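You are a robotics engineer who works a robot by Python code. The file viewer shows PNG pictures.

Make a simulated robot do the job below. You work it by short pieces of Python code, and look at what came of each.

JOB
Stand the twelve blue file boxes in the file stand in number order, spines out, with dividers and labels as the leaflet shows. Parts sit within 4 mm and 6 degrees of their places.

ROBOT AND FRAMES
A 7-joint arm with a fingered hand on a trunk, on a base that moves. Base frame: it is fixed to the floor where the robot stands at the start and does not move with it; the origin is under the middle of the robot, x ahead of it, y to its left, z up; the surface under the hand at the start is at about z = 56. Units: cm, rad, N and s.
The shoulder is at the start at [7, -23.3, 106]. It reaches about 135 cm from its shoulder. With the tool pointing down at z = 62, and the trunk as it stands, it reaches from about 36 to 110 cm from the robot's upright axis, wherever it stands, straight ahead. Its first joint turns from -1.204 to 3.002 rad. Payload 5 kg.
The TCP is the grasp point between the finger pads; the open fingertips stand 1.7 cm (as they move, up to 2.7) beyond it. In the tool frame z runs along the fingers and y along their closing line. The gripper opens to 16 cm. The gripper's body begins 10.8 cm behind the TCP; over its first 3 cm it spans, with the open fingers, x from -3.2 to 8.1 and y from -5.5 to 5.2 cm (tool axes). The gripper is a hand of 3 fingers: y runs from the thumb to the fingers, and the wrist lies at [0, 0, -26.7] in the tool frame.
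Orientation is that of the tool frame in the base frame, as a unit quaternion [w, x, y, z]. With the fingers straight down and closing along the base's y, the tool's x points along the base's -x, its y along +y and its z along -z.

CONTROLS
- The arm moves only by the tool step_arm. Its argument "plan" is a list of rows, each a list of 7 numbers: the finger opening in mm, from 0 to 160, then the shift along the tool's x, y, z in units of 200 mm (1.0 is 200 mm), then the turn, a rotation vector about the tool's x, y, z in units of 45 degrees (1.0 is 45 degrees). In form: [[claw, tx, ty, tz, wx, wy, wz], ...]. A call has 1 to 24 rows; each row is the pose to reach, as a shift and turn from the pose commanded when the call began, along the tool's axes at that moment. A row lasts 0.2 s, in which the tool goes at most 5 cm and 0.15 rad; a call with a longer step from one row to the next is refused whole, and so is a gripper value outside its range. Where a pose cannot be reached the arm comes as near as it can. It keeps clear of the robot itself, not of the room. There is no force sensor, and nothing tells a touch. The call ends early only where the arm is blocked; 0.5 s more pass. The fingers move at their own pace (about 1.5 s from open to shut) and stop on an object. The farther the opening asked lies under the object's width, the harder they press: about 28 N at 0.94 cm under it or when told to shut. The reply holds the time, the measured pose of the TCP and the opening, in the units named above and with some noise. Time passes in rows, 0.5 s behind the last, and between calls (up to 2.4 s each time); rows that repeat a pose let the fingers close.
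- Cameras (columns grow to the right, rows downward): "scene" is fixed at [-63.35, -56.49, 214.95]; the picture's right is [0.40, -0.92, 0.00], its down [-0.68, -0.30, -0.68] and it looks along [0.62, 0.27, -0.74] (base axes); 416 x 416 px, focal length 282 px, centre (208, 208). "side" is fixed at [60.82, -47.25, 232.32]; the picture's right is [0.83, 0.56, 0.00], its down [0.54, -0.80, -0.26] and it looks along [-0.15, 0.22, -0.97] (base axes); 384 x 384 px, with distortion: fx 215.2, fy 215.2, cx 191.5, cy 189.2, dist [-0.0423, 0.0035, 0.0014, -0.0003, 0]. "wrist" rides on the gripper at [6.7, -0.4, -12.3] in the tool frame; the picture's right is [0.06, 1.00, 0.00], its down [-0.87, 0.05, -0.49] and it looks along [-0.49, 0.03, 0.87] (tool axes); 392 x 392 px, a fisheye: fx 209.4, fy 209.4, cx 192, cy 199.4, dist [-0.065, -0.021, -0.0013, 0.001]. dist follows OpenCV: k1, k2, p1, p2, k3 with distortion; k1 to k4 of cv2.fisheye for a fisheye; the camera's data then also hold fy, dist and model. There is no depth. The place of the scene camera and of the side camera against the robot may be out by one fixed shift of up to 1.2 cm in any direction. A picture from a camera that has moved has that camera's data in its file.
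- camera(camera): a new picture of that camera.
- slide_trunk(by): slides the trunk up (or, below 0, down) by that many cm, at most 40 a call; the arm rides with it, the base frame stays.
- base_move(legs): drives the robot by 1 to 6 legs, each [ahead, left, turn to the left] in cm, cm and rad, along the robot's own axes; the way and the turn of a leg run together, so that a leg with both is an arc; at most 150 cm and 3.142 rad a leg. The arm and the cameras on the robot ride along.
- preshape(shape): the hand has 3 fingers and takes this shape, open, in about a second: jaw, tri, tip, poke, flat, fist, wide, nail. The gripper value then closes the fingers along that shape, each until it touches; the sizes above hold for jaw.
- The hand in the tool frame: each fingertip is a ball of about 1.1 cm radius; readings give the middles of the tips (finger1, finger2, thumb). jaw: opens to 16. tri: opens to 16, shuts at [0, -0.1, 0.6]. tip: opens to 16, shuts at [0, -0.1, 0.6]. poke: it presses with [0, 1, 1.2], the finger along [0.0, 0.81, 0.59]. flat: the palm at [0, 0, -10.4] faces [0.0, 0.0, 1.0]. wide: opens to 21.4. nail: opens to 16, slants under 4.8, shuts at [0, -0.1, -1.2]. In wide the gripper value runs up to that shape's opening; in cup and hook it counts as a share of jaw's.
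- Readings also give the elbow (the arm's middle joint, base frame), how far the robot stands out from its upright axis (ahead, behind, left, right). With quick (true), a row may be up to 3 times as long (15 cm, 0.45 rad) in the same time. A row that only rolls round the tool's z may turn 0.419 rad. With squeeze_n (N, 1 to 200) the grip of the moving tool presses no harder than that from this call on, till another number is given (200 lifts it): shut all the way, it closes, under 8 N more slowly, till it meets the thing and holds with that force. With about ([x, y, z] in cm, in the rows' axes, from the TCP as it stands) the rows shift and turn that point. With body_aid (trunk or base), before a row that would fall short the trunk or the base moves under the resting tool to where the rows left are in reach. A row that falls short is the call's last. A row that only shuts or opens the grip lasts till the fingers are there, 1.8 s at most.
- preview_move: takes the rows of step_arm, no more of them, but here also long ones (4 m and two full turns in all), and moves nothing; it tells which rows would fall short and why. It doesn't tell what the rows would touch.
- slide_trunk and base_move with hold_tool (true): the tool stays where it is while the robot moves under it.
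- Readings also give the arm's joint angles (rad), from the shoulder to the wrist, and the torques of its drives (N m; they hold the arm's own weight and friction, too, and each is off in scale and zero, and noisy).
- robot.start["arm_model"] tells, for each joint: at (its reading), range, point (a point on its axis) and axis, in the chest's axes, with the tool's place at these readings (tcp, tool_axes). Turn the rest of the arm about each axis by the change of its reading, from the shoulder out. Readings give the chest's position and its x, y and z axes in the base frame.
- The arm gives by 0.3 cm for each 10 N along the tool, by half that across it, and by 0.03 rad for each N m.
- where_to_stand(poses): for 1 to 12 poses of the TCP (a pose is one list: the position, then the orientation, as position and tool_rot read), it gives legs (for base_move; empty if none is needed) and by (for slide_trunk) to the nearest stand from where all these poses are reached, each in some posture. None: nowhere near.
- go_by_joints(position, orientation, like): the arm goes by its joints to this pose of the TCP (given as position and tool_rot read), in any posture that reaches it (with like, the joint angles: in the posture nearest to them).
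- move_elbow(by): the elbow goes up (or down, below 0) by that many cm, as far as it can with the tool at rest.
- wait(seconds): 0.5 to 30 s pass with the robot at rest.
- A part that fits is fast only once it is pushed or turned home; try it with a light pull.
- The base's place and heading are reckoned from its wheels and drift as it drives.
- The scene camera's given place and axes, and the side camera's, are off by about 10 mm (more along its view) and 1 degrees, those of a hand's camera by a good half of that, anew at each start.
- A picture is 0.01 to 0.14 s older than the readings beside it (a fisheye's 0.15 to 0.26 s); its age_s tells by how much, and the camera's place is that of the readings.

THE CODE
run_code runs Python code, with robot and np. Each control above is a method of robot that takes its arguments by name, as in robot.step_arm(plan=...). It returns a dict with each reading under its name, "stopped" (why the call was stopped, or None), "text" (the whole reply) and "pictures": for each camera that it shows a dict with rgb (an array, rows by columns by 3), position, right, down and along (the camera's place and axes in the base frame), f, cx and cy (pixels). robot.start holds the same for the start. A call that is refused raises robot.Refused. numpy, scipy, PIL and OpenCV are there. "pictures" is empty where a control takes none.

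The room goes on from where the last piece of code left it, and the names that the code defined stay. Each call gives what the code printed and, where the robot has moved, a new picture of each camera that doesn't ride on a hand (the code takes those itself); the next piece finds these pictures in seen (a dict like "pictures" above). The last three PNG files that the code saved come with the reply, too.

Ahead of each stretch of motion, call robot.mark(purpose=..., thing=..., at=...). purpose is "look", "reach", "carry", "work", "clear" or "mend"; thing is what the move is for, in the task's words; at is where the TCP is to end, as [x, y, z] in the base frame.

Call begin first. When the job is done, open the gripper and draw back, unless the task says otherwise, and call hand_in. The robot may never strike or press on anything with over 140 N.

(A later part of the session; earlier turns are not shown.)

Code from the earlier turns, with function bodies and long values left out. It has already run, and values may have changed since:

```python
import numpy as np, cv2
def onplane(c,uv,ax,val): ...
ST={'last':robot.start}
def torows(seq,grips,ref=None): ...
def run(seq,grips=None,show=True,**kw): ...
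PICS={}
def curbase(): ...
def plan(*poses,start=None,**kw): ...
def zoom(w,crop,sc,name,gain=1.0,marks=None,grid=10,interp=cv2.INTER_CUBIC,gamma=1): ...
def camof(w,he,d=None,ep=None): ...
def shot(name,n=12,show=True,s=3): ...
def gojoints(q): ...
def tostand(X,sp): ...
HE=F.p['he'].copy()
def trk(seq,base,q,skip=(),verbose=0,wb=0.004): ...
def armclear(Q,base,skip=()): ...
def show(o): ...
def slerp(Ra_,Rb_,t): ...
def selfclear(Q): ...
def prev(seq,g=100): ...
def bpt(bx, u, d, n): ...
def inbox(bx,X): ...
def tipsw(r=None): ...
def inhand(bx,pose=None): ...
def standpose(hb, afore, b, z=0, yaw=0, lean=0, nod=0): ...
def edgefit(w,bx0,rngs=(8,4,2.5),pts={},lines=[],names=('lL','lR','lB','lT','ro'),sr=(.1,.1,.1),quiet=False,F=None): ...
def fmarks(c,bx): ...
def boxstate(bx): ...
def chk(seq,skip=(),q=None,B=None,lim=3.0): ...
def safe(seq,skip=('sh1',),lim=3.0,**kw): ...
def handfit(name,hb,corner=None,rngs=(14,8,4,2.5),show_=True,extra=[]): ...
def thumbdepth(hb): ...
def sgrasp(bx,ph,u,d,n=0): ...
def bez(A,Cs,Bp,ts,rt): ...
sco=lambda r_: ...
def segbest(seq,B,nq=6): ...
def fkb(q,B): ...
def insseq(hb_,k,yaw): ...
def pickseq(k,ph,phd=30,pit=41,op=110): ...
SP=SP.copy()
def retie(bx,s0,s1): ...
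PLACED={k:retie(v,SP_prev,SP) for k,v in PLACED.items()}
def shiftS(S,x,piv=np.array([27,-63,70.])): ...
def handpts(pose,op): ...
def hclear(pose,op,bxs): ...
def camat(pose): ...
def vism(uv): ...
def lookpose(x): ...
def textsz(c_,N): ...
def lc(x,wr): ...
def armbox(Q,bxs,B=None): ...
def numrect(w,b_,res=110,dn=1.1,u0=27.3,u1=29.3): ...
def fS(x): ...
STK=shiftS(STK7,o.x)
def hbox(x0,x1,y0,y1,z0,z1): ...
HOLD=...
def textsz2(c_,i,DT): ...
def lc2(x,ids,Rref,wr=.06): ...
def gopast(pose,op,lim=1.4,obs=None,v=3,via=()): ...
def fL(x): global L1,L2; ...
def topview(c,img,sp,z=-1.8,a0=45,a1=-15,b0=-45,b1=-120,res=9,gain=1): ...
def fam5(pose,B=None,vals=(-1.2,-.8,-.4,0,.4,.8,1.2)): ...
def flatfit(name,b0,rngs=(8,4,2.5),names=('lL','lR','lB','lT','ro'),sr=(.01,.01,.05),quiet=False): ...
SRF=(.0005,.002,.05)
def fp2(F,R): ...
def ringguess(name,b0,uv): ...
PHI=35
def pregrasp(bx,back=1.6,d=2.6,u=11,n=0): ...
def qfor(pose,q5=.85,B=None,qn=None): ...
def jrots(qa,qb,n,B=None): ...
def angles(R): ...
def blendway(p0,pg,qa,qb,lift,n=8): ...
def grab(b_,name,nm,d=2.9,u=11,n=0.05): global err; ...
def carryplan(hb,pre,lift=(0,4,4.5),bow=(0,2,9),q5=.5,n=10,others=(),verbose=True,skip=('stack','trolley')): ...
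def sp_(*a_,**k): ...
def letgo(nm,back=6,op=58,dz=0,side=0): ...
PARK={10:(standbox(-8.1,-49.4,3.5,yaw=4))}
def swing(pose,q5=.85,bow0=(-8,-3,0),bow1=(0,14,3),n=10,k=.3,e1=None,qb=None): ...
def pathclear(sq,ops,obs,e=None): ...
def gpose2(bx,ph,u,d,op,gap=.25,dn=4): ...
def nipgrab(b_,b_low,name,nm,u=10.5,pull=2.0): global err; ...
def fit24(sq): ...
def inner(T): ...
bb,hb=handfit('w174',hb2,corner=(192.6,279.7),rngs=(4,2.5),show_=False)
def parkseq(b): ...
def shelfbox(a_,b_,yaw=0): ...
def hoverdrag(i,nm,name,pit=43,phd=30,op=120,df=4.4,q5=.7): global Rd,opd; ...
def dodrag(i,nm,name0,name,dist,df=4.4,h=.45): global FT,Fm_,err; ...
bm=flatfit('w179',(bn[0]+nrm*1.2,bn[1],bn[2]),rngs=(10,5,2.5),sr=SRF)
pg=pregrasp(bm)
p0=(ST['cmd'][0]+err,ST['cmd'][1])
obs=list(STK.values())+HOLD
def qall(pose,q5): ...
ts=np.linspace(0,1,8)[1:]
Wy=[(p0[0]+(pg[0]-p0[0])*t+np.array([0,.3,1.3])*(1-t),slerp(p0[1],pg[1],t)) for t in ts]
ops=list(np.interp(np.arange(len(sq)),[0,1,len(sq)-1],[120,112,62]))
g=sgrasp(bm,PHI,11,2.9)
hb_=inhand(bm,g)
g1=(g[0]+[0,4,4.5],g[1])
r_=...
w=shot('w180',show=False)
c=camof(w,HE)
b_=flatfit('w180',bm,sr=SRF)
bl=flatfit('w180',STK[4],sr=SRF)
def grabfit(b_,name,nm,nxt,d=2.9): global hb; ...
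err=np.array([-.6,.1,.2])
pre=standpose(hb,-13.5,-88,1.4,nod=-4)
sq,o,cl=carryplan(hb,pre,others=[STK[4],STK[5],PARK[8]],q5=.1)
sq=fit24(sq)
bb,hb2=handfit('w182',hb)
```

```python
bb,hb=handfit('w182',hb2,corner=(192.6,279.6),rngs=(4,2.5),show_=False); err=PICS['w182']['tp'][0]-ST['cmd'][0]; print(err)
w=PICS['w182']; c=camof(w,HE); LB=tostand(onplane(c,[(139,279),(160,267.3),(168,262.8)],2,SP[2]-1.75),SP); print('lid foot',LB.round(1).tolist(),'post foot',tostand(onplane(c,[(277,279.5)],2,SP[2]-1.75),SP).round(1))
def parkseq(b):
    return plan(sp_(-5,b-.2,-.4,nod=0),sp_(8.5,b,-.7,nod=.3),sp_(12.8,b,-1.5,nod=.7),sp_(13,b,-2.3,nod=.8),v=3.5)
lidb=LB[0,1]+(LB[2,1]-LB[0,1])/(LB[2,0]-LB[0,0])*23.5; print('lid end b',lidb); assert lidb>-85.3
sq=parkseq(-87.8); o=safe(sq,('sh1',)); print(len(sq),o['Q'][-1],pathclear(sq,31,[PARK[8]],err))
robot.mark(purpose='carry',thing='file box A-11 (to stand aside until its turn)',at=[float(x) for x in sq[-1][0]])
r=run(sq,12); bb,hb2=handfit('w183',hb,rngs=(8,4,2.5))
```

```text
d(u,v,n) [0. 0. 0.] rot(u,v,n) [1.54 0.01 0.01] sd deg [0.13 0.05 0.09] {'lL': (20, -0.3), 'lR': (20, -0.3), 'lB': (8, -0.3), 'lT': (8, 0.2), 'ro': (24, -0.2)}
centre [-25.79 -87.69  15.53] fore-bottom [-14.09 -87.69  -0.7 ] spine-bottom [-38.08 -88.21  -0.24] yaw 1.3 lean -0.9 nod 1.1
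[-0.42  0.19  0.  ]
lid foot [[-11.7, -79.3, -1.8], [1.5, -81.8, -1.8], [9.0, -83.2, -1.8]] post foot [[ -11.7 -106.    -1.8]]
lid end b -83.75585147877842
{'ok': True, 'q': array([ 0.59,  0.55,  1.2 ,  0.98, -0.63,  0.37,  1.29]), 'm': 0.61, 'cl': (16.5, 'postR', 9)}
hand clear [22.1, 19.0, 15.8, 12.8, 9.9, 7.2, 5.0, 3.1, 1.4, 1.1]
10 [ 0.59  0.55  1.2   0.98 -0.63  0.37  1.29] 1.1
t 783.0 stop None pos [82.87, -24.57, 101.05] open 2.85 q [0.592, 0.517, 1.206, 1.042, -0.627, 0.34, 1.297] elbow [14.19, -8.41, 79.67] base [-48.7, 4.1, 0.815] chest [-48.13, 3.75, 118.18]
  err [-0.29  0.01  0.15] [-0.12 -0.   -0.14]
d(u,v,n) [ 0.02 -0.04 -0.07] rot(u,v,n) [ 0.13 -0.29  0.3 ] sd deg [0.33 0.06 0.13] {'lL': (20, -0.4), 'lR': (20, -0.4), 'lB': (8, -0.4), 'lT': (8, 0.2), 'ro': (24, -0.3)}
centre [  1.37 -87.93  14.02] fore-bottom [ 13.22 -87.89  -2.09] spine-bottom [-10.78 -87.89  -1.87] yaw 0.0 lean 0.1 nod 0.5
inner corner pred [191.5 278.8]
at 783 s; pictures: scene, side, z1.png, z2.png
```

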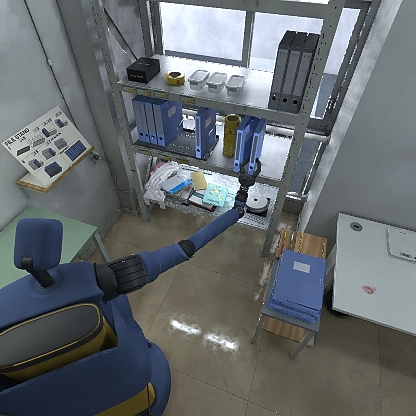

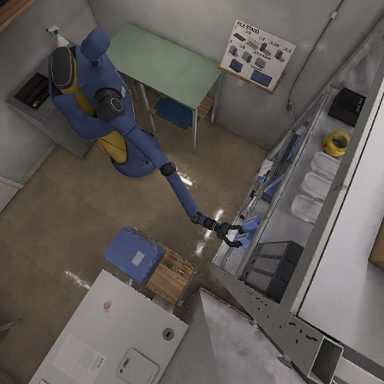

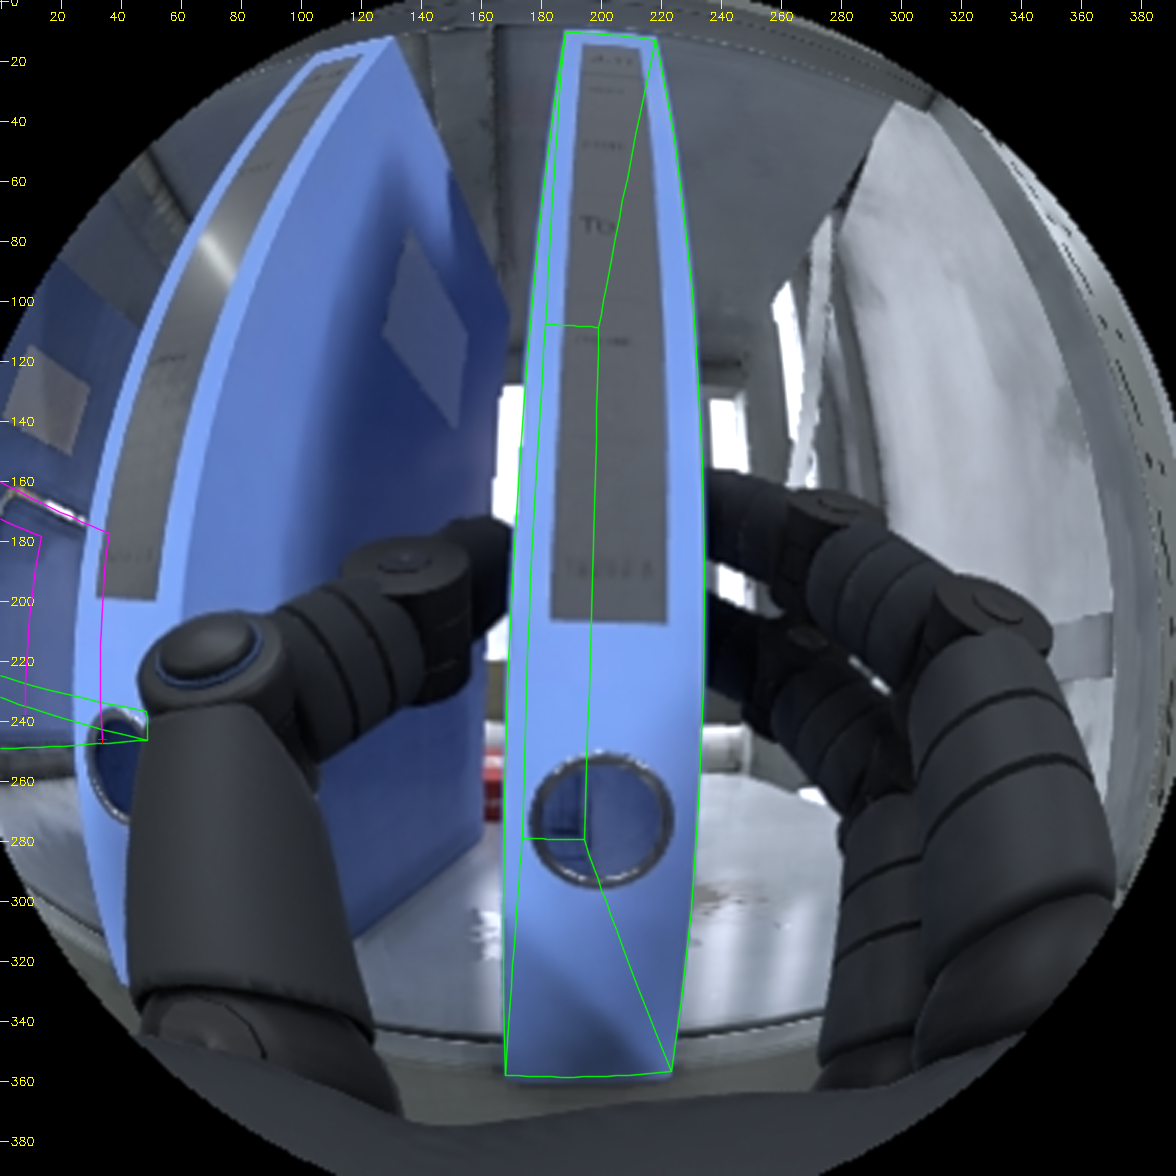

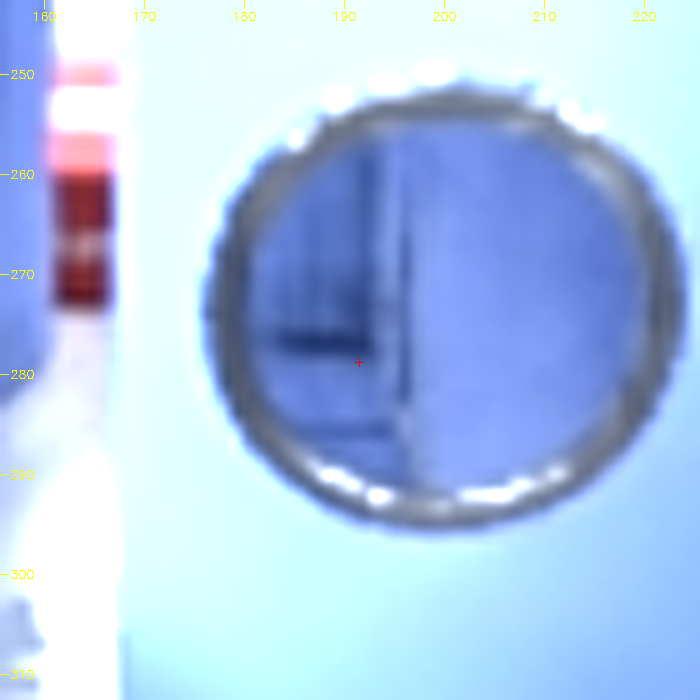

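```python
letgo('A-11',op=50); w=shot('w184',show=False); c=camof(w,HE)
b11=edgefit(w,shelfbox(-10.9,-87.9),rngs=(8,4,2.5),sr=(.002,.02,.004)); boxstate(b11); PARK[11]=b11
zoom(w,(0,0,392,392),2.5,'z1.png',marks=fmarks(c,b11)+fmarks(c,PARK[8]),gain=1.1,grid=20)
print(inbox(STK[5],bpt(STK[4],10.5,0,0)))
pg=gpose2(STK[4],32,10.5,-1.3,46,gap=.4,dn=6); sq,o=swing(pg,q5=1.0); obs=list(STK.values())+HOLD+list(PARK.values())+list(PLACED.values()); cl=pathclear(sq,48,obs); print(o['Q'][::3],o['Q'][-1])
```

```text
{'ok': True, 'q': array([ 0.53,  0.44,  1.26,  1.2 , -0.64,  0.29,  1.36]), 'm': 0.83, 'cl': (17.5, 'postR', 0)}
t 785.1 stop None pos [76.72, -25.08, 100.95] open 5.12 q [0.546, 0.414, 1.283, 1.255, -0.663, 0.244, 1.347] elbow [10.11, -5.53, 76.28] base [-48.69, 4.1, 0.815] chest [-48.08, 3.73, 118.03]
  err [-0.46 -0.06  0.05] [-0.13  0.25 -0.14]
d(u,v,n) [ 0.06  0.13 -0.09] rot(u,v,n) [ 0.01 -0.06 -0.94] sd deg [0.12 0.08 0.23] {'lL': (20, -0.7), 'lR': (20, -0.7), 'lB': (8, -0.3), 'lT': (8, 0.1), 'ro': (24, 0.2)}
centre [  1.07 -87.82  14.06] fore-bottom [ 12.81 -87.8   -2.13] spine-bottom [-11.19 -87.8   -1.74] yaw 0.0 lean 0.1 nod 0.9
[ 9.9 -2.9  3.4]
{'ok': True, 'q': array([ 0.04, -0.12,  1.53,  2.02,  0.29, -0.41, -0.14]), 'm': 0.27, 'cl': (20.4, 'postR', 0)}
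hand clear [3.8, 6.3, 9.1, 11.9, 14.8, 17.8, 21.0, 24.5, 23.8, 21.8, 19.6, 17.4, 15.0, 12.4, 9.6, 6.6, 3.6, 1.6, 0.9]
[[ 0.52  0.41  1.29  1.26 -0.64  0.23  1.32]
 [ 0.38  0.27  1.34  1.57 -0.51 -0.03  1.14]
 [ 0.27  0.15  1.34  1.79 -0.33 -0.22  0.87]
 [ 0.19  0.02  1.34  1.94 -0.11 -0.34  0.52]
 [ 0.15 -0.08  1.38  2.03  0.11 -0.38  0.14]
 [ 0.1  -0.13  1.46  2.05  0.24 -0.39 -0.08]
 [ 0.04 -0.12  1.53  2.02  0.29 -0.41 -0.14]] [ 0.04 -0.12  1.53  2.02  0.29 -0.41 -0.14]
at 785 s; pictures: scene, side, z1.png
```

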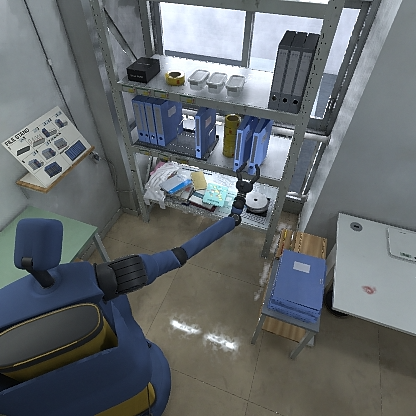

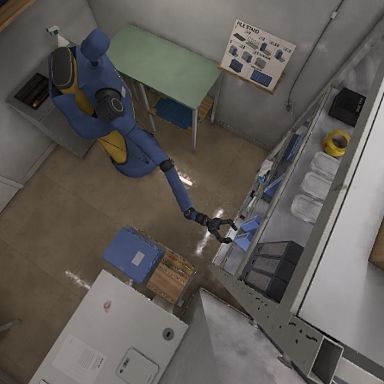

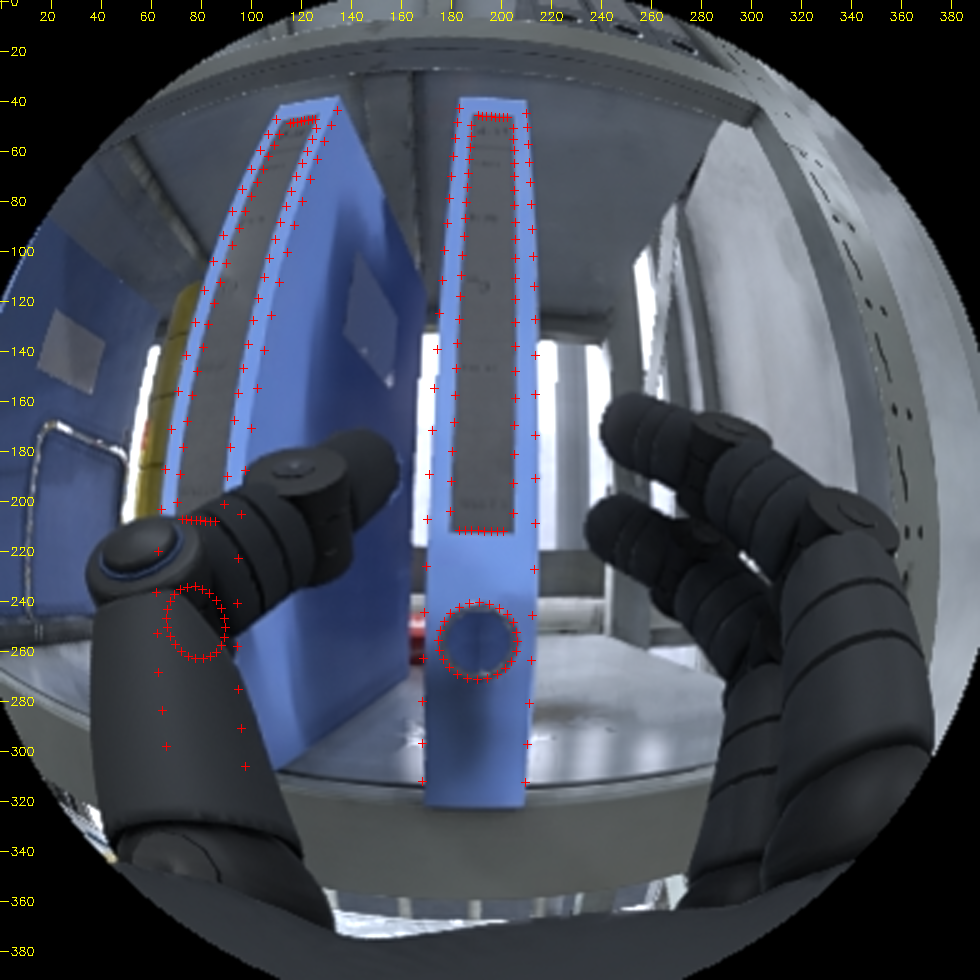

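```python
pf=gpose2(STK[4],32,10.5,-7,46,gap=-.6,dn=6); qb=qfor(pf,1.1); qa=np.array(ST['last']['joint angles']); print(pf[0],qb)
J=jrots(qa,qb,14)
for j,(p_,R_) in enumerate(J): 
    q=qa+(qb-qa)*j/14; print(p_.round(1),tostand(p_,SP)[0].round(1),angles(R_),hclear((p_,R_),50,obs),armclear(q,curbase(),('stack','trolley'))[0].round(),selfclear(q).round())
```

```text
[ 21.93 -54.01  73.19] [-0.55  0.09  0.81  2.07  1.1  -0.57  0.07]
[ 76.  -24.3 101.9] [-15.5 -87.1   9.8] [  2. -38.  91.] 2.4 [11.] [32.]
[ 75.3 -26.3  98. ] [-16.4 -89.1   5.9] [ -1. -32.  82.] 3.3 [13.] [29.]
[ 74.  -28.5  94.4] [-17.8 -91.2   2.3] [ -4. -27.  74.] 4.2 [15.] [26.]
[ 72.  -30.9  91.1] [-20.  -93.4  -1. ] [ -8. -23.  66.] 6.0 [17.] [24.]
[ 69.5 -33.4  88.2] [-22.7 -95.7  -3.9] [-12. -19.  58.] 9.8 [20.] [21.]
[ 66.5 -35.9  85.6] [-25.9 -98.   -6.5] [-16. -15.  51.] 14.6 [23.] [18.]
[ 62.9 -38.3  83.4] [ -29.6 -100.2   -8.8] [-21. -12.  44.] 19.8 [27.] [16.]
[ 58.9 -40.7  81.4] [ -33.8 -102.3  -10.7] [-25. -10.  37.] 20.9 [30.] [14.]
[ 54.5 -43.   79.7] [ -38.3 -104.2  -12.5] [-30.  -7.  31.] 17.9 [34.] [12.]
[ 49.7 -45.2  78.2] [ -43.2 -106.1  -14. ] [-34.  -5.  25.] 14.2 [37.] [11.]
[ 44.7 -47.3  76.9] [ -48.5 -107.7  -15.3] [-39.  -3.  19.] 11.4 [42.] [9.]
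[ 39.3 -49.2  75.7] [ -53.9 -109.3  -16.4] [-43.  -1.  14.] 9.7 [46.] [8.]
[ 33.7 -51.   74.8] [ -59.7 -110.6  -17.4] [-47.   1.   9.] 8.1 [45.] [7.]
[ 27.9 -52.6  73.9] [ -65.6 -111.8  -18.2] [-52.   4.   4.] 6.6 [45.] [6.]
[ 21.9 -54.   73.2] [ -71.6 -112.8  -18.9] [-56.   6.  -0.] 5.3 [44.] [5.]
at 785 s; pictures: none, as the robot has not moved
```

```python
s0=sq[:4]; o=safe(s0,('sh1',)); qa=o['q']; print([float(hclear(p_,50,obs)) for p_ in jrots(qa,qb,10)])
robot.mark(purpose='reach',thing='file box A-05',at=[float(x) for x in pf[0]])
run(s0,46); gojoints(qb); w=shot('w185',show=False); c=camof(w,HE)
b_=flatfit('w185',STK[4],sr=SRF); b5=flatfit('w185',STK[5],sr=SRF); print(inbox(b_,tipsw()).tolist(),'overhang',inbox(b5,bpt(b_,10.5,0,0)))
zoom(w,(0,0,392,392),3,'z1.png',marks=fmarks(c,b_)+fmarks(c,b5),gain=1.2,grid=20)
```

```text
{'ok': True, 'q': array([ 0.38,  0.27,  1.34,  1.57, -0.51, -0.03,  1.14]), 'm': 0.67, 'cl': (20.4, 'postR', 0)}
[11.4, 13.4, 17.2, 22.1, 20.3, 16.8, 13.4, 11.1, 9.0, 7.1, 5.3]
t 786.3 stop None pos [66.7, -31.15, 94.46] open 4.49 q [0.365, 0.257, 1.325, 1.609, -0.489, -0.044, 1.154] elbow [-0.49, -4.8, 68.25] base [-48.69, 4.1, 0.817] chest [-48.24, 3.7, 118.09]
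  err [-0.23 -0.26 -0.18] [ 0.04  0.34 -0.44]
t 791.9 stop None pos [22.13, -53.95, 73.27] open 4.49 q [-0.613, 0.152, 0.716, 2.084, 1.218, -0.592, 0.082] elbow [-39.48, -35.92, 71.34] base [-48.7, 4.1, 0.815] chest [-48.56, 3.53, 117.98]
  err [ 0.08 -0.08  0.02] [-0.09 -0.19  0.12] dq [-0.07  0.06 -0.09  0.01  0.12 -0.03  0.01]
d(u,v,n) [ 0.24 -0.18  0.02] rot(u,v,n) [0.   0.07 0.31] sd deg [0.03 0.08 0.37] {'lL': (20, 0.5), 'lR': (20, 0.5), 'lB': (8, 0.6), 'lT': (8, -0.1), 'ro': (24, 0.3)}
  spine@11 [ 23.02 -61.26  71.78] yaw 2.5 n [0. 0. 1.]
d(u,v,n) [ 0.41  0.73 -0.04] rot(u,v,n) [ 0.    0.12 -1.11] sd deg [0.03 0.14 0.54] {'lL': (17, 0.6), 'lR': (20, 0.4), 'lB': (2, 0.3), 'lT': (8, -0.1), 'ro': (8, -0.1)}
  spine@11 [ 23.88 -63.27  68.26] yaw 2.0 n [0. 0. 1.]
[[12.1, -7.3, 3.0], [9.7, -5.7, 2.9], [10.5, -7.2, -3.8]] overhang [ 9.7 -2.   3.5]
at 792 s; pictures: scene, side, z1.png
```

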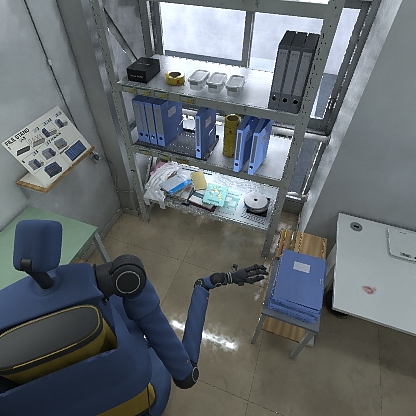

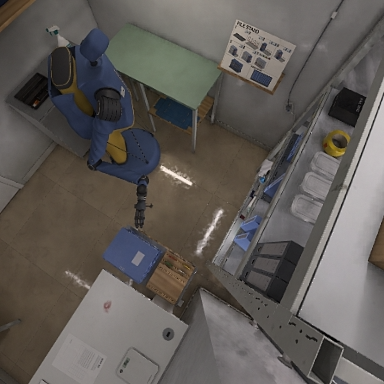

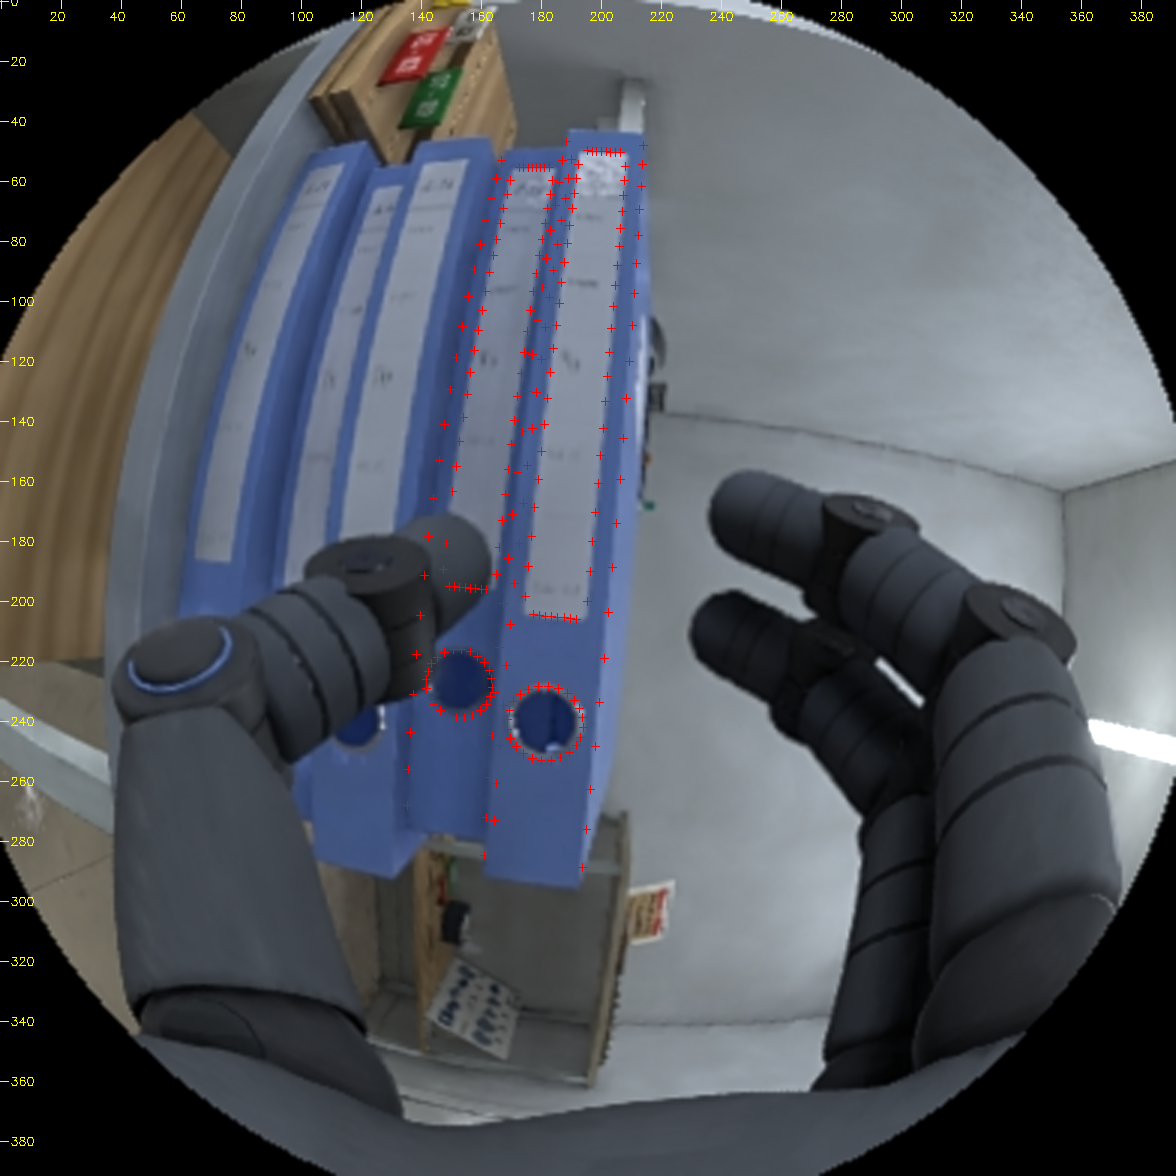

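```python
def nipgrab(b_,b_low,name,nm,u=10.5,dn=7):
    global err
    err=PICS[name]['tp'][0]-ST['cmd'][0]; oh=-inbox(b_low,bpt(b_,u,0,0))[1]; d=min(oh-1.05,1.6); print('overhang',oh)
    g0=gpose2(b_,32,u,d,46,gap=.4,dn=dn); g1=(g0[0]+[0,0,-.3],g0[1]); nrm=b_[1][:,1]; pull=max(1.6,4.5-oh)
    c_=lambda p_:(p_[0]-err,p_[1]); mid=gpose2(b_,32,u,-1.3,46,gap=.4,dn=dn)
    robot.mark(purpose='reach',thing='file box '+nm,at=[float(x) for x in g1[0]])
    far=np.linalg.norm(mid[0]-err-ST['cmd'][0])>1
    sq=(plan(c_(mid),v=2.5) if far else [])+[c_((mid[0]*.55+g0[0]*.45,g0[1])),c_(g0),c_(g1)]; safe(sq,('stack','trolley','sh1')); r=run(sq+[sq[-1]],[46]*len(sq)+[27],show=False); print('nip',inbox(b_,tipsw()).tolist(),r['opening'])
    assert 2.9<r['opening']<3.6
    bn=(b_[0]+nrm*pull,b_[1],b_[2]); g2=(g1[0]+nrm*pull,g1[1]); robot.mark(purpose='work',thing='file box %s (draw it out of the pile)'%nm,at=[float(x) for x in g2[0]])
    r=run([c_((g1[0]+nrm*pull*.5,g1[1])),c_(g2),c_(g2)],[27,27,46],show=False)
    return bn
STK[5]=b5; bn=nipgrab(b_,b5,'w185','A-05'); w=shot('w186',show=False); c=camof(w,HE)
bn=flatfit('w186',bn,sr=SRF); b5n=flatfit('w186',b5,sr=SRF); print(inbox(bn,tipsw()).tolist(),'overhang',inbox(b5n,bpt(bn,10.5,0,0)))
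zoom(w,(60,0,330,392),3,'z1.png',marks=fmarks(c,bn)+fmarks(c,b5n),gain=1.2,grid=20)
```

```text
overhang 2.0
{'ok': True, 'q': array([-0.7 ,  0.18,  0.84,  1.96,  1.01, -0.65,  0.32]), 'm': 0.31, 'cl': (35.8, 'desk', 4)}
nip [[12.0, 1.0, 0.7], [9.5, 2.6, 0.7], [10.3, 1.1, -4.6]] 3.25
d(u,v,n) [-0.17 -0.66  0.04] rot(u,v,n) [ 0.   -0.06  0.27] sd deg [0.03 0.06 0.16] {'lL': (20, 0.6), 'lR': (20, 0.6), 'lB': (8, 0.4), 'lT': (8, -0.2), 'ro': (24, 0.1)}
  spine@11 [ 22.78 -59.43  71.82] yaw 2.8 n [ 0. -0.  1.]
d(u,v,n) [-0.2  -0.7  -0.05] rot(u,v,n) [-0.   -0.    0.62] sd deg [0.03 0.08 0.34] {'lL': (18, -0.0), 'lR': (20, -0.0), 'lB': (2, 0.7), 'lT': (8, 0.0), 'ro': (7, 0.3)}
  spine@11 [ 23.7  -63.96  68.21] yaw 2.6 n [0. 0. 1.]
[[12.4, 0.4, 1.6], [9.8, 2.1, 1.6], [10.7, 0.4, -5.1]] overhang [ 9.8 -4.6  3.6]
at 796 s; pictures: scene, side, z1.png
```

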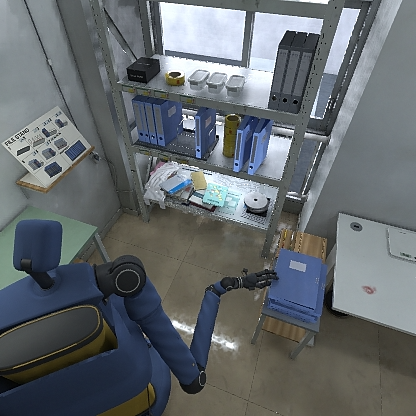

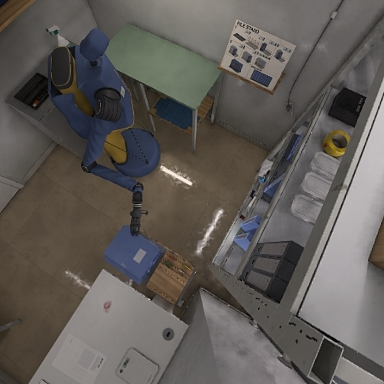

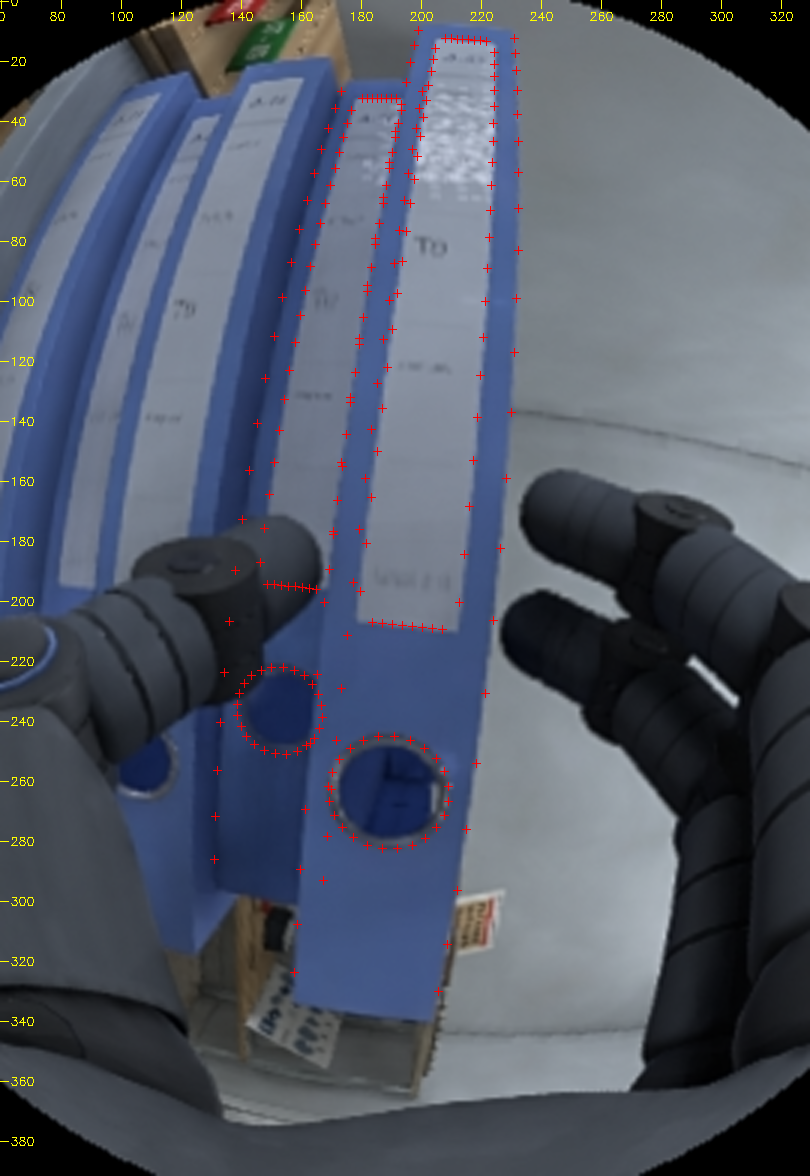

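```python
STK[5]=b5n; bb=grabfit(bn,'w186','A-05','w187'); del STK[4]
err=PICS['w187']['tp'][0]-ST['cmd'][0]; print(err); pre=standpose(hb,-13,-26.5,3,nod=-4)
sq,o,cl=carryplan(hb,pre,others=[STK[5],STK[6],PARK[8],PARK[11],PARK[10]],q5=.8,bow=(2,0,12)); print(len(sq),armbox(o['Q'],list(STK.values())))
ins=plan(standpose(hb,8,-26.3,2,nod=-4),standpose(hb,15.7,-24,1.3,nod=-4),start=pre); o2=trk(ins,curbase(),o['q'],('sh1',),verbose=3); print(show(o2)); prev(sq[1::2]+ins[1::2],12)
```

```text
{'ok': True, 'q': array([-0.74,  0.19,  0.77,  1.91,  1.04, -0.49,  0.4 ]), 'm': 0.4, 'cl': (35.9, 'desk', 1)}
t 798.0 stop None pos [22.52, -61.96, 71.68] open 3.02 q [-0.744, 0.192, 0.756, 1.93, 1.063, -0.492, 0.389] elbow [-41.87, -41.36, 75.85] base [-48.69, 4.09, 0.815] chest [-48.51, 3.47, 118.12]
  err [ 0.05 -0.18 -0.15] [ 0.25 -0.19 -0.23]
[[12.2, 2.1, 0.7], [9.8, 3.9, 0.7], [10.8, 2.8, -4.4]]
d(u,v,n) [-0.06  0.01 -0.06] rot(u,v,n) [-0.04 -0.13  0.11] sd deg [0.18 0.06 0.13] {'lL': (20, 0.6), 'lR': (20, 0.7), 'lB': (8, 0.3), 'lT': (8, -0.3), 'ro': (24, -0.0)}
[[12.3, 2.1, 0.8], [9.8, 3.9, 0.8], [10.8, 2.8, -4.3]]
[ 0.05 -0.15 -0.19]
{'ok': True, 'q': array([0.36, 0.16, 0.02, 1.68, 0.61, 0.21, 1.39]), 'm': 0.19, 'cl': (16.1, 'green', 30)}
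0 [ 22. -61.  73.] [-52.   0.  -0.] ((8.3, 'desk'), 1.5) [-0.74  0.19  0.76  1.95  1.07 -0.51  0.36]
2 [ 23. -55.  78.] [-52.   0.   1.] ((13.9, 'desk'), 6.6) [-0.69  0.18  0.76  2.1   1.13 -0.55  0.18]
4 [ 25. -50.  83.] [-49.   1.   6.] ((19.5, 'desk'), 9.0) [-0.61  0.2   0.75  2.19  1.14 -0.59  0.12]
6 [ 29. -45.  87.] [-44.   1.  13.] ((24.5, 'desk'), 10.0) [-0.52  0.22  0.74  2.25  1.11 -0.63  0.13]
8 [ 32. -39.  89.] [-40.  -0.  20.] ((24.7, 'postR'), 11.0) [-0.43  0.24  0.7   2.29  1.1  -0.64  0.15]
10 [ 35. -32.  92.] [-35.  -1.  27.] ((20.4, 'postR'), 14.6) [-0.33  0.25  0.62  2.31  1.1  -0.63  0.17]
12 [ 37. -25.  94.] [-31.  -3.  34.] ((17.2, 'sh1'), 17.9) [-0.23  0.24  0.55  2.32  1.07 -0.6   0.23]
14 [ 40. -18.  95.] [-27.  -5.  42.] ((15.1, 'sh1'), 12.2) [-0.15  0.23  0.47  2.3   1.04 -0.55  0.32]
16 [ 42. -11.  96.] [-22.  -8.  49.] ((14.5, 'sh1'), 9.0) [-0.09  0.23  0.38  2.26  0.99 -0.48  0.45]
18 [44. -4. 96.] [-18. -11.  56.] ((14.1, 'sh1'), 7.9) [-0.03  0.21  0.31  2.21  0.94 -0.39  0.6 ]
20 [46.  3. 97.] [-14. -15.  63.] ((13.0, 'sh1'), 12.2) [ 0.03  0.2   0.24  2.14  0.88 -0.3   0.75]
22 [47. 10. 98.] [-10. -20.  70.] ((11.2, 'sh1'), 7.6) [ 0.08  0.19  0.18  2.05  0.82 -0.19  0.9 ]
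24 [49. 17. 99.] [ -6. -25.  76.] ((9.1, 'sh1'), 6.5) [ 0.15  0.18  0.12  1.96  0.76 -0.08  1.05]
26 [ 50.  24. 101.] [ -2. -30.  82.] ((6.6, 'sh1'), 9.9) [0.23 0.17 0.08 1.85 0.7  0.03 1.19]
28 [ 51.  31. 103.] [  2. -36.  87.] ((3.9, 'sh1'), 15.4) [0.31 0.16 0.04 1.74 0.64 0.15 1.32]
30 [ 52.  35. 104.] [  5. -39.  90.] ((4.1, 'sh1'), 20.0) [0.36 0.16 0.02 1.68 0.61 0.21 1.39]
31 20.5
0 [ 54.  35. 104.] [0.39 0.17 0.04 1.63 0.6  0.22 1.41] m 0.57 E [-4.  4. 68.] 17.5 green
3 [ 67.  36. 104.] [0.57 0.24 0.07 1.28 0.55 0.33 1.54] m 0.64 E [ 5.  8. 75.] 22.8 green
6 [ 79.  39. 103.] [0.83 0.26 0.1  0.81 0.51 0.55 1.62] m 0.66 E [13. 14. 85.] 22.7 green
7 [ 80.  39. 103.] [0.88 0.26 0.12 0.72 0.49 0.6  1.62] m 0.66 E [14. 15. 87.] 21.9 green
{'ok': True, 'q': array([0.88, 0.26, 0.12, 0.72, 0.49, 0.6 , 1.62]), 'm': 0.57, 'cl': (17.5, 'green', 0)}
every row is in reach
fingertips at the last pose, as now bent (base frame): [[80.1, 36.8, 104.1], [82.0, 36.9, 101.8], [80.5, 41.9, 102.9]]
at 798 s; pictures: scene, side
```

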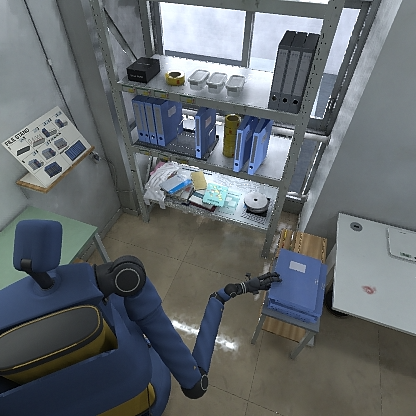

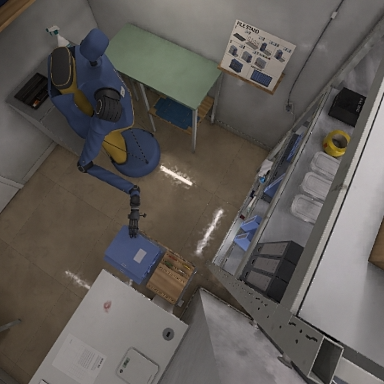

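```python
def squeeze24(sq):
    if len(sq)<=24: return sq
    for v,w_ in ((4.0,.12),(4.3,.13),(4.6,.138),(4.9,.146)):
        s_=plan(*(sq[1:-1:2]+sq[-1:]),v=v,w=w_)
        if len(s_)<=24: return s_
    return s_
sq=squeeze24(sq); print(len(sq)); safe(sq,('stack','trolley','sh1'))
robot.mark(purpose='carry',thing='file box A-05',at=[float(x) for x in pre[0]])
run(sq,12); bb,hb2=handfit('w188',hb,extra=[PLACED[4]]); print(thumbdepth(hb2))
```

```text
24
{'ok': True, 'q': array([0.36, 0.16, 0.02, 1.68, 0.61, 0.21, 1.39]), 'm': 0.2, 'cl': (16.1, 'green', 23)}
t 804.0 stop None pos [51.83, 34.87, 104.53] open 3.01 q [0.368, 0.241, -0.096, 1.686, 0.744, 0.155, 1.428] elbow [-1.94, 0.7, 68.4] base [-48.69, 4.1, 0.815] chest [-48.19, 3.95, 118.1]
  err [-0.07 -0.12  0.05] [-0.17  0.44 -0.1 ]
d(u,v,n) [ 0.26 -0.04  0.13] rot(u,v,n) [ 0.01  1.35 -4.75] sd deg [0.28 0.05 0.11] {'lL': (20, 0.1), 'lR': (20, 0.1), 'lB': (8, 0.0), 'lT': (8, -0.0), 'ro': (24, -0.1)}
centre [-25.62 -26.41  17.58] fore-bottom [-13.96 -26.86   1.34] spine-bottom [-37.96 -26.79   1.85] yaw -0.1 lean -1.5 nod 1.2
inner corner pred [197.8 281.2]
2.6813306024936043
at 804 s; pictures: scene, side, z1.png, z2.png
```

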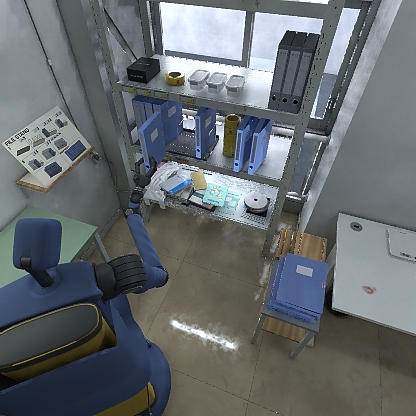

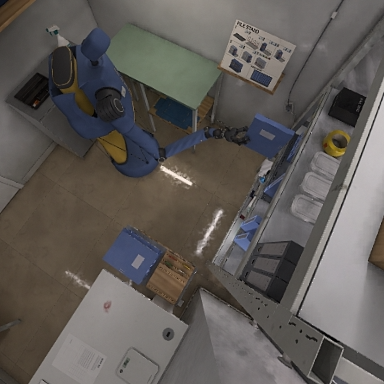

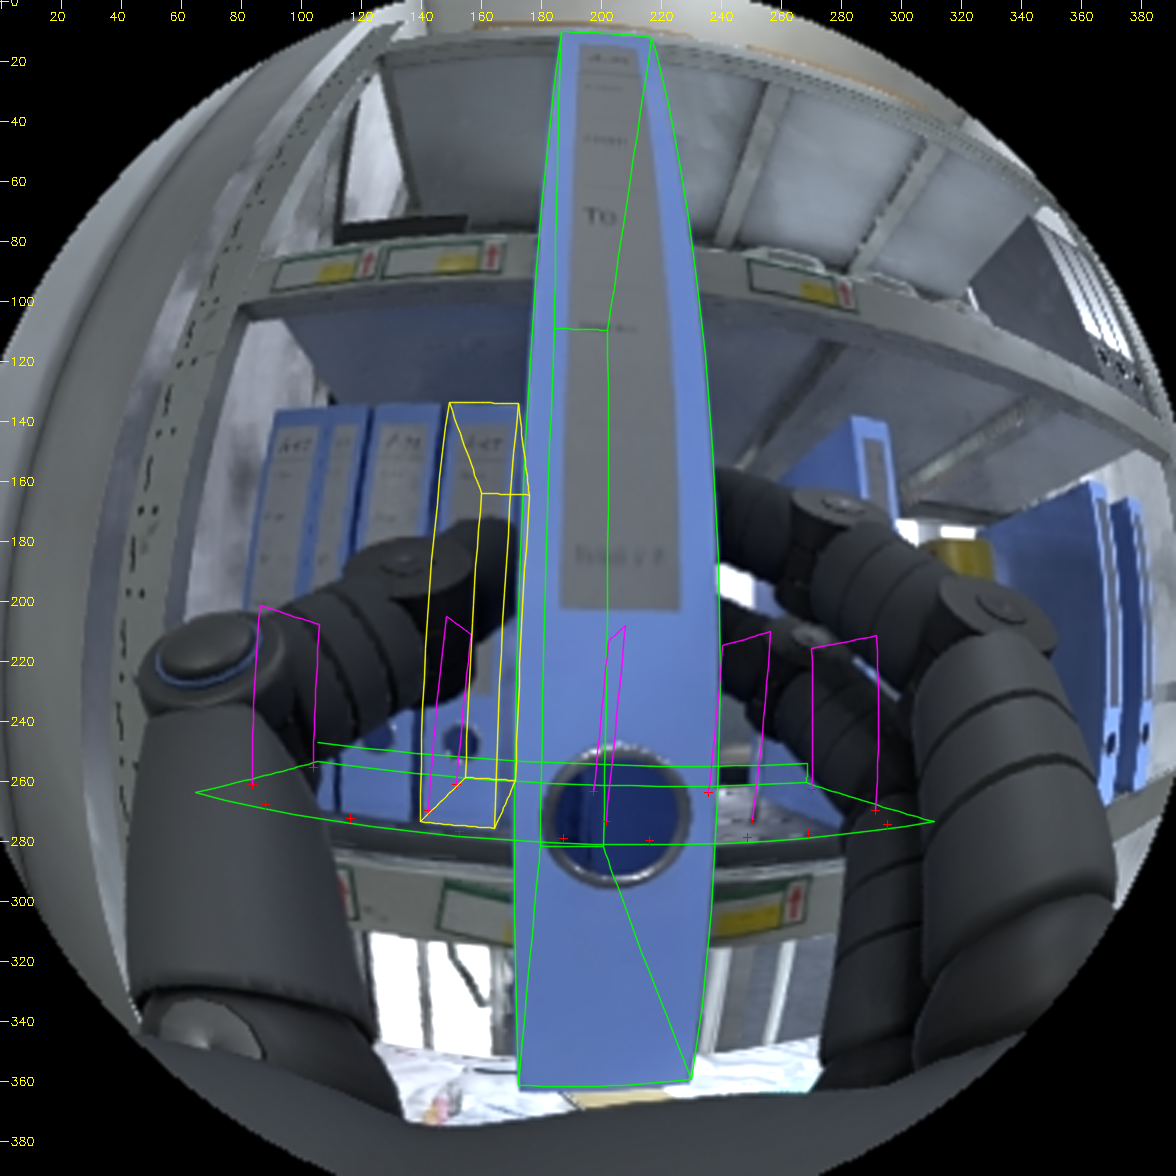

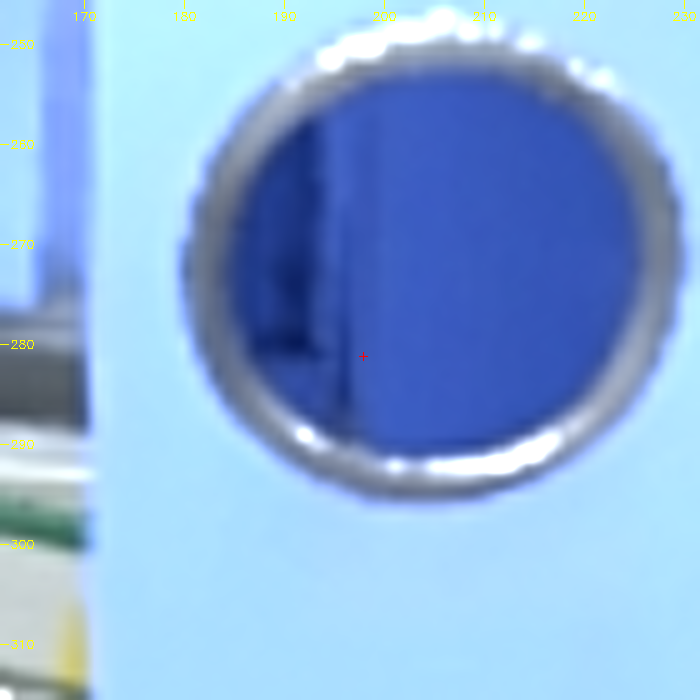

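```python
bb,hb=handfit('w188',hb2,corner=(193,281.3),rngs=(4,2.5),show_=False); err=PICS['w188']['tp'][0]-ST['cmd'][0]; print(err,thumbdepth(hb))
sq=plan(sp_(-4,-26.4,1.0,nod=.3),sp_(7,-26.1,.8,nod=.3),sp_(12,-24.9,.7,nod=.3,yaw=.5),v=3); o=safe(sq,('sh1',)); print(len(sq),o['Q'][-1])
robot.mark(purpose='carry',thing='file box A-05',at=[float(x) for x in sq[-1][0]])
run(sq,12); bb,hb2=handfit('w189',hb,rngs=(8,4,2.5),extra=[PLACED[4]])
```

```text
d(u,v,n) [0.   0.01 0.  ] rot(u,v,n) [ 1.93  0.   -0.04] sd deg [0.12 0.04 0.08] {'lL': (20, 0.1), 'lR': (20, 0.2), 'lB': (8, 0.1), 'lT': (8, -0.1), 'ro': (24, -0.1)}
centre [-25.64 -26.01  17.56] fore-bottom [-14.   -26.05   1.3 ] spine-bottom [-37.98 -26.8    1.85] yaw 1.8 lean -1.5 nod 1.3
[-0.08 -0.06  0.07] 2.785800028336551
{'ok': True, 'q': array([0.82, 0.28, 0.01, 0.84, 0.64, 0.49, 1.71]), 'm': 0.65, 'cl': (17.5, 'green', 0)}
11 [0.82 0.28 0.01 0.84 0.64 0.49 1.71]
t 807.1 stop None pos [77.61, 38.35, 103.64] open 2.99 q [0.808, 0.264, 0.024, 0.885, 0.621, 0.48, 1.662] elbow [12.3, 13.31, 83.36] base [-48.69, 4.1, 0.815] chest [-48.0, 3.96, 118.12]
  err [0.06 0.13 0.13] [-0.4   0.08 -0.38]
d(u,v,n) [ 0.04  0.03 -0.2 ] rot(u,v,n) [-0.05 -0.35 -0.87] sd deg [0.29 0.04 0.11] {'lL': (20, 0.2), 'lR': (20, 0.2), 'lB': (8, 0.0), 'lT': (8, -0.1), 'ro': (24, -0.1)}
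centre [  0.29 -24.71  16.6 ] fore-bottom [ 11.93 -24.71   0.34] spine-bottom [-12.06 -24.72   0.87] yaw 0.0 lean -0.0 nod 1.3
inner corner pred [191.6 283.3]
at 807 s; pictures: scene, side, z1.png, z2.png
```

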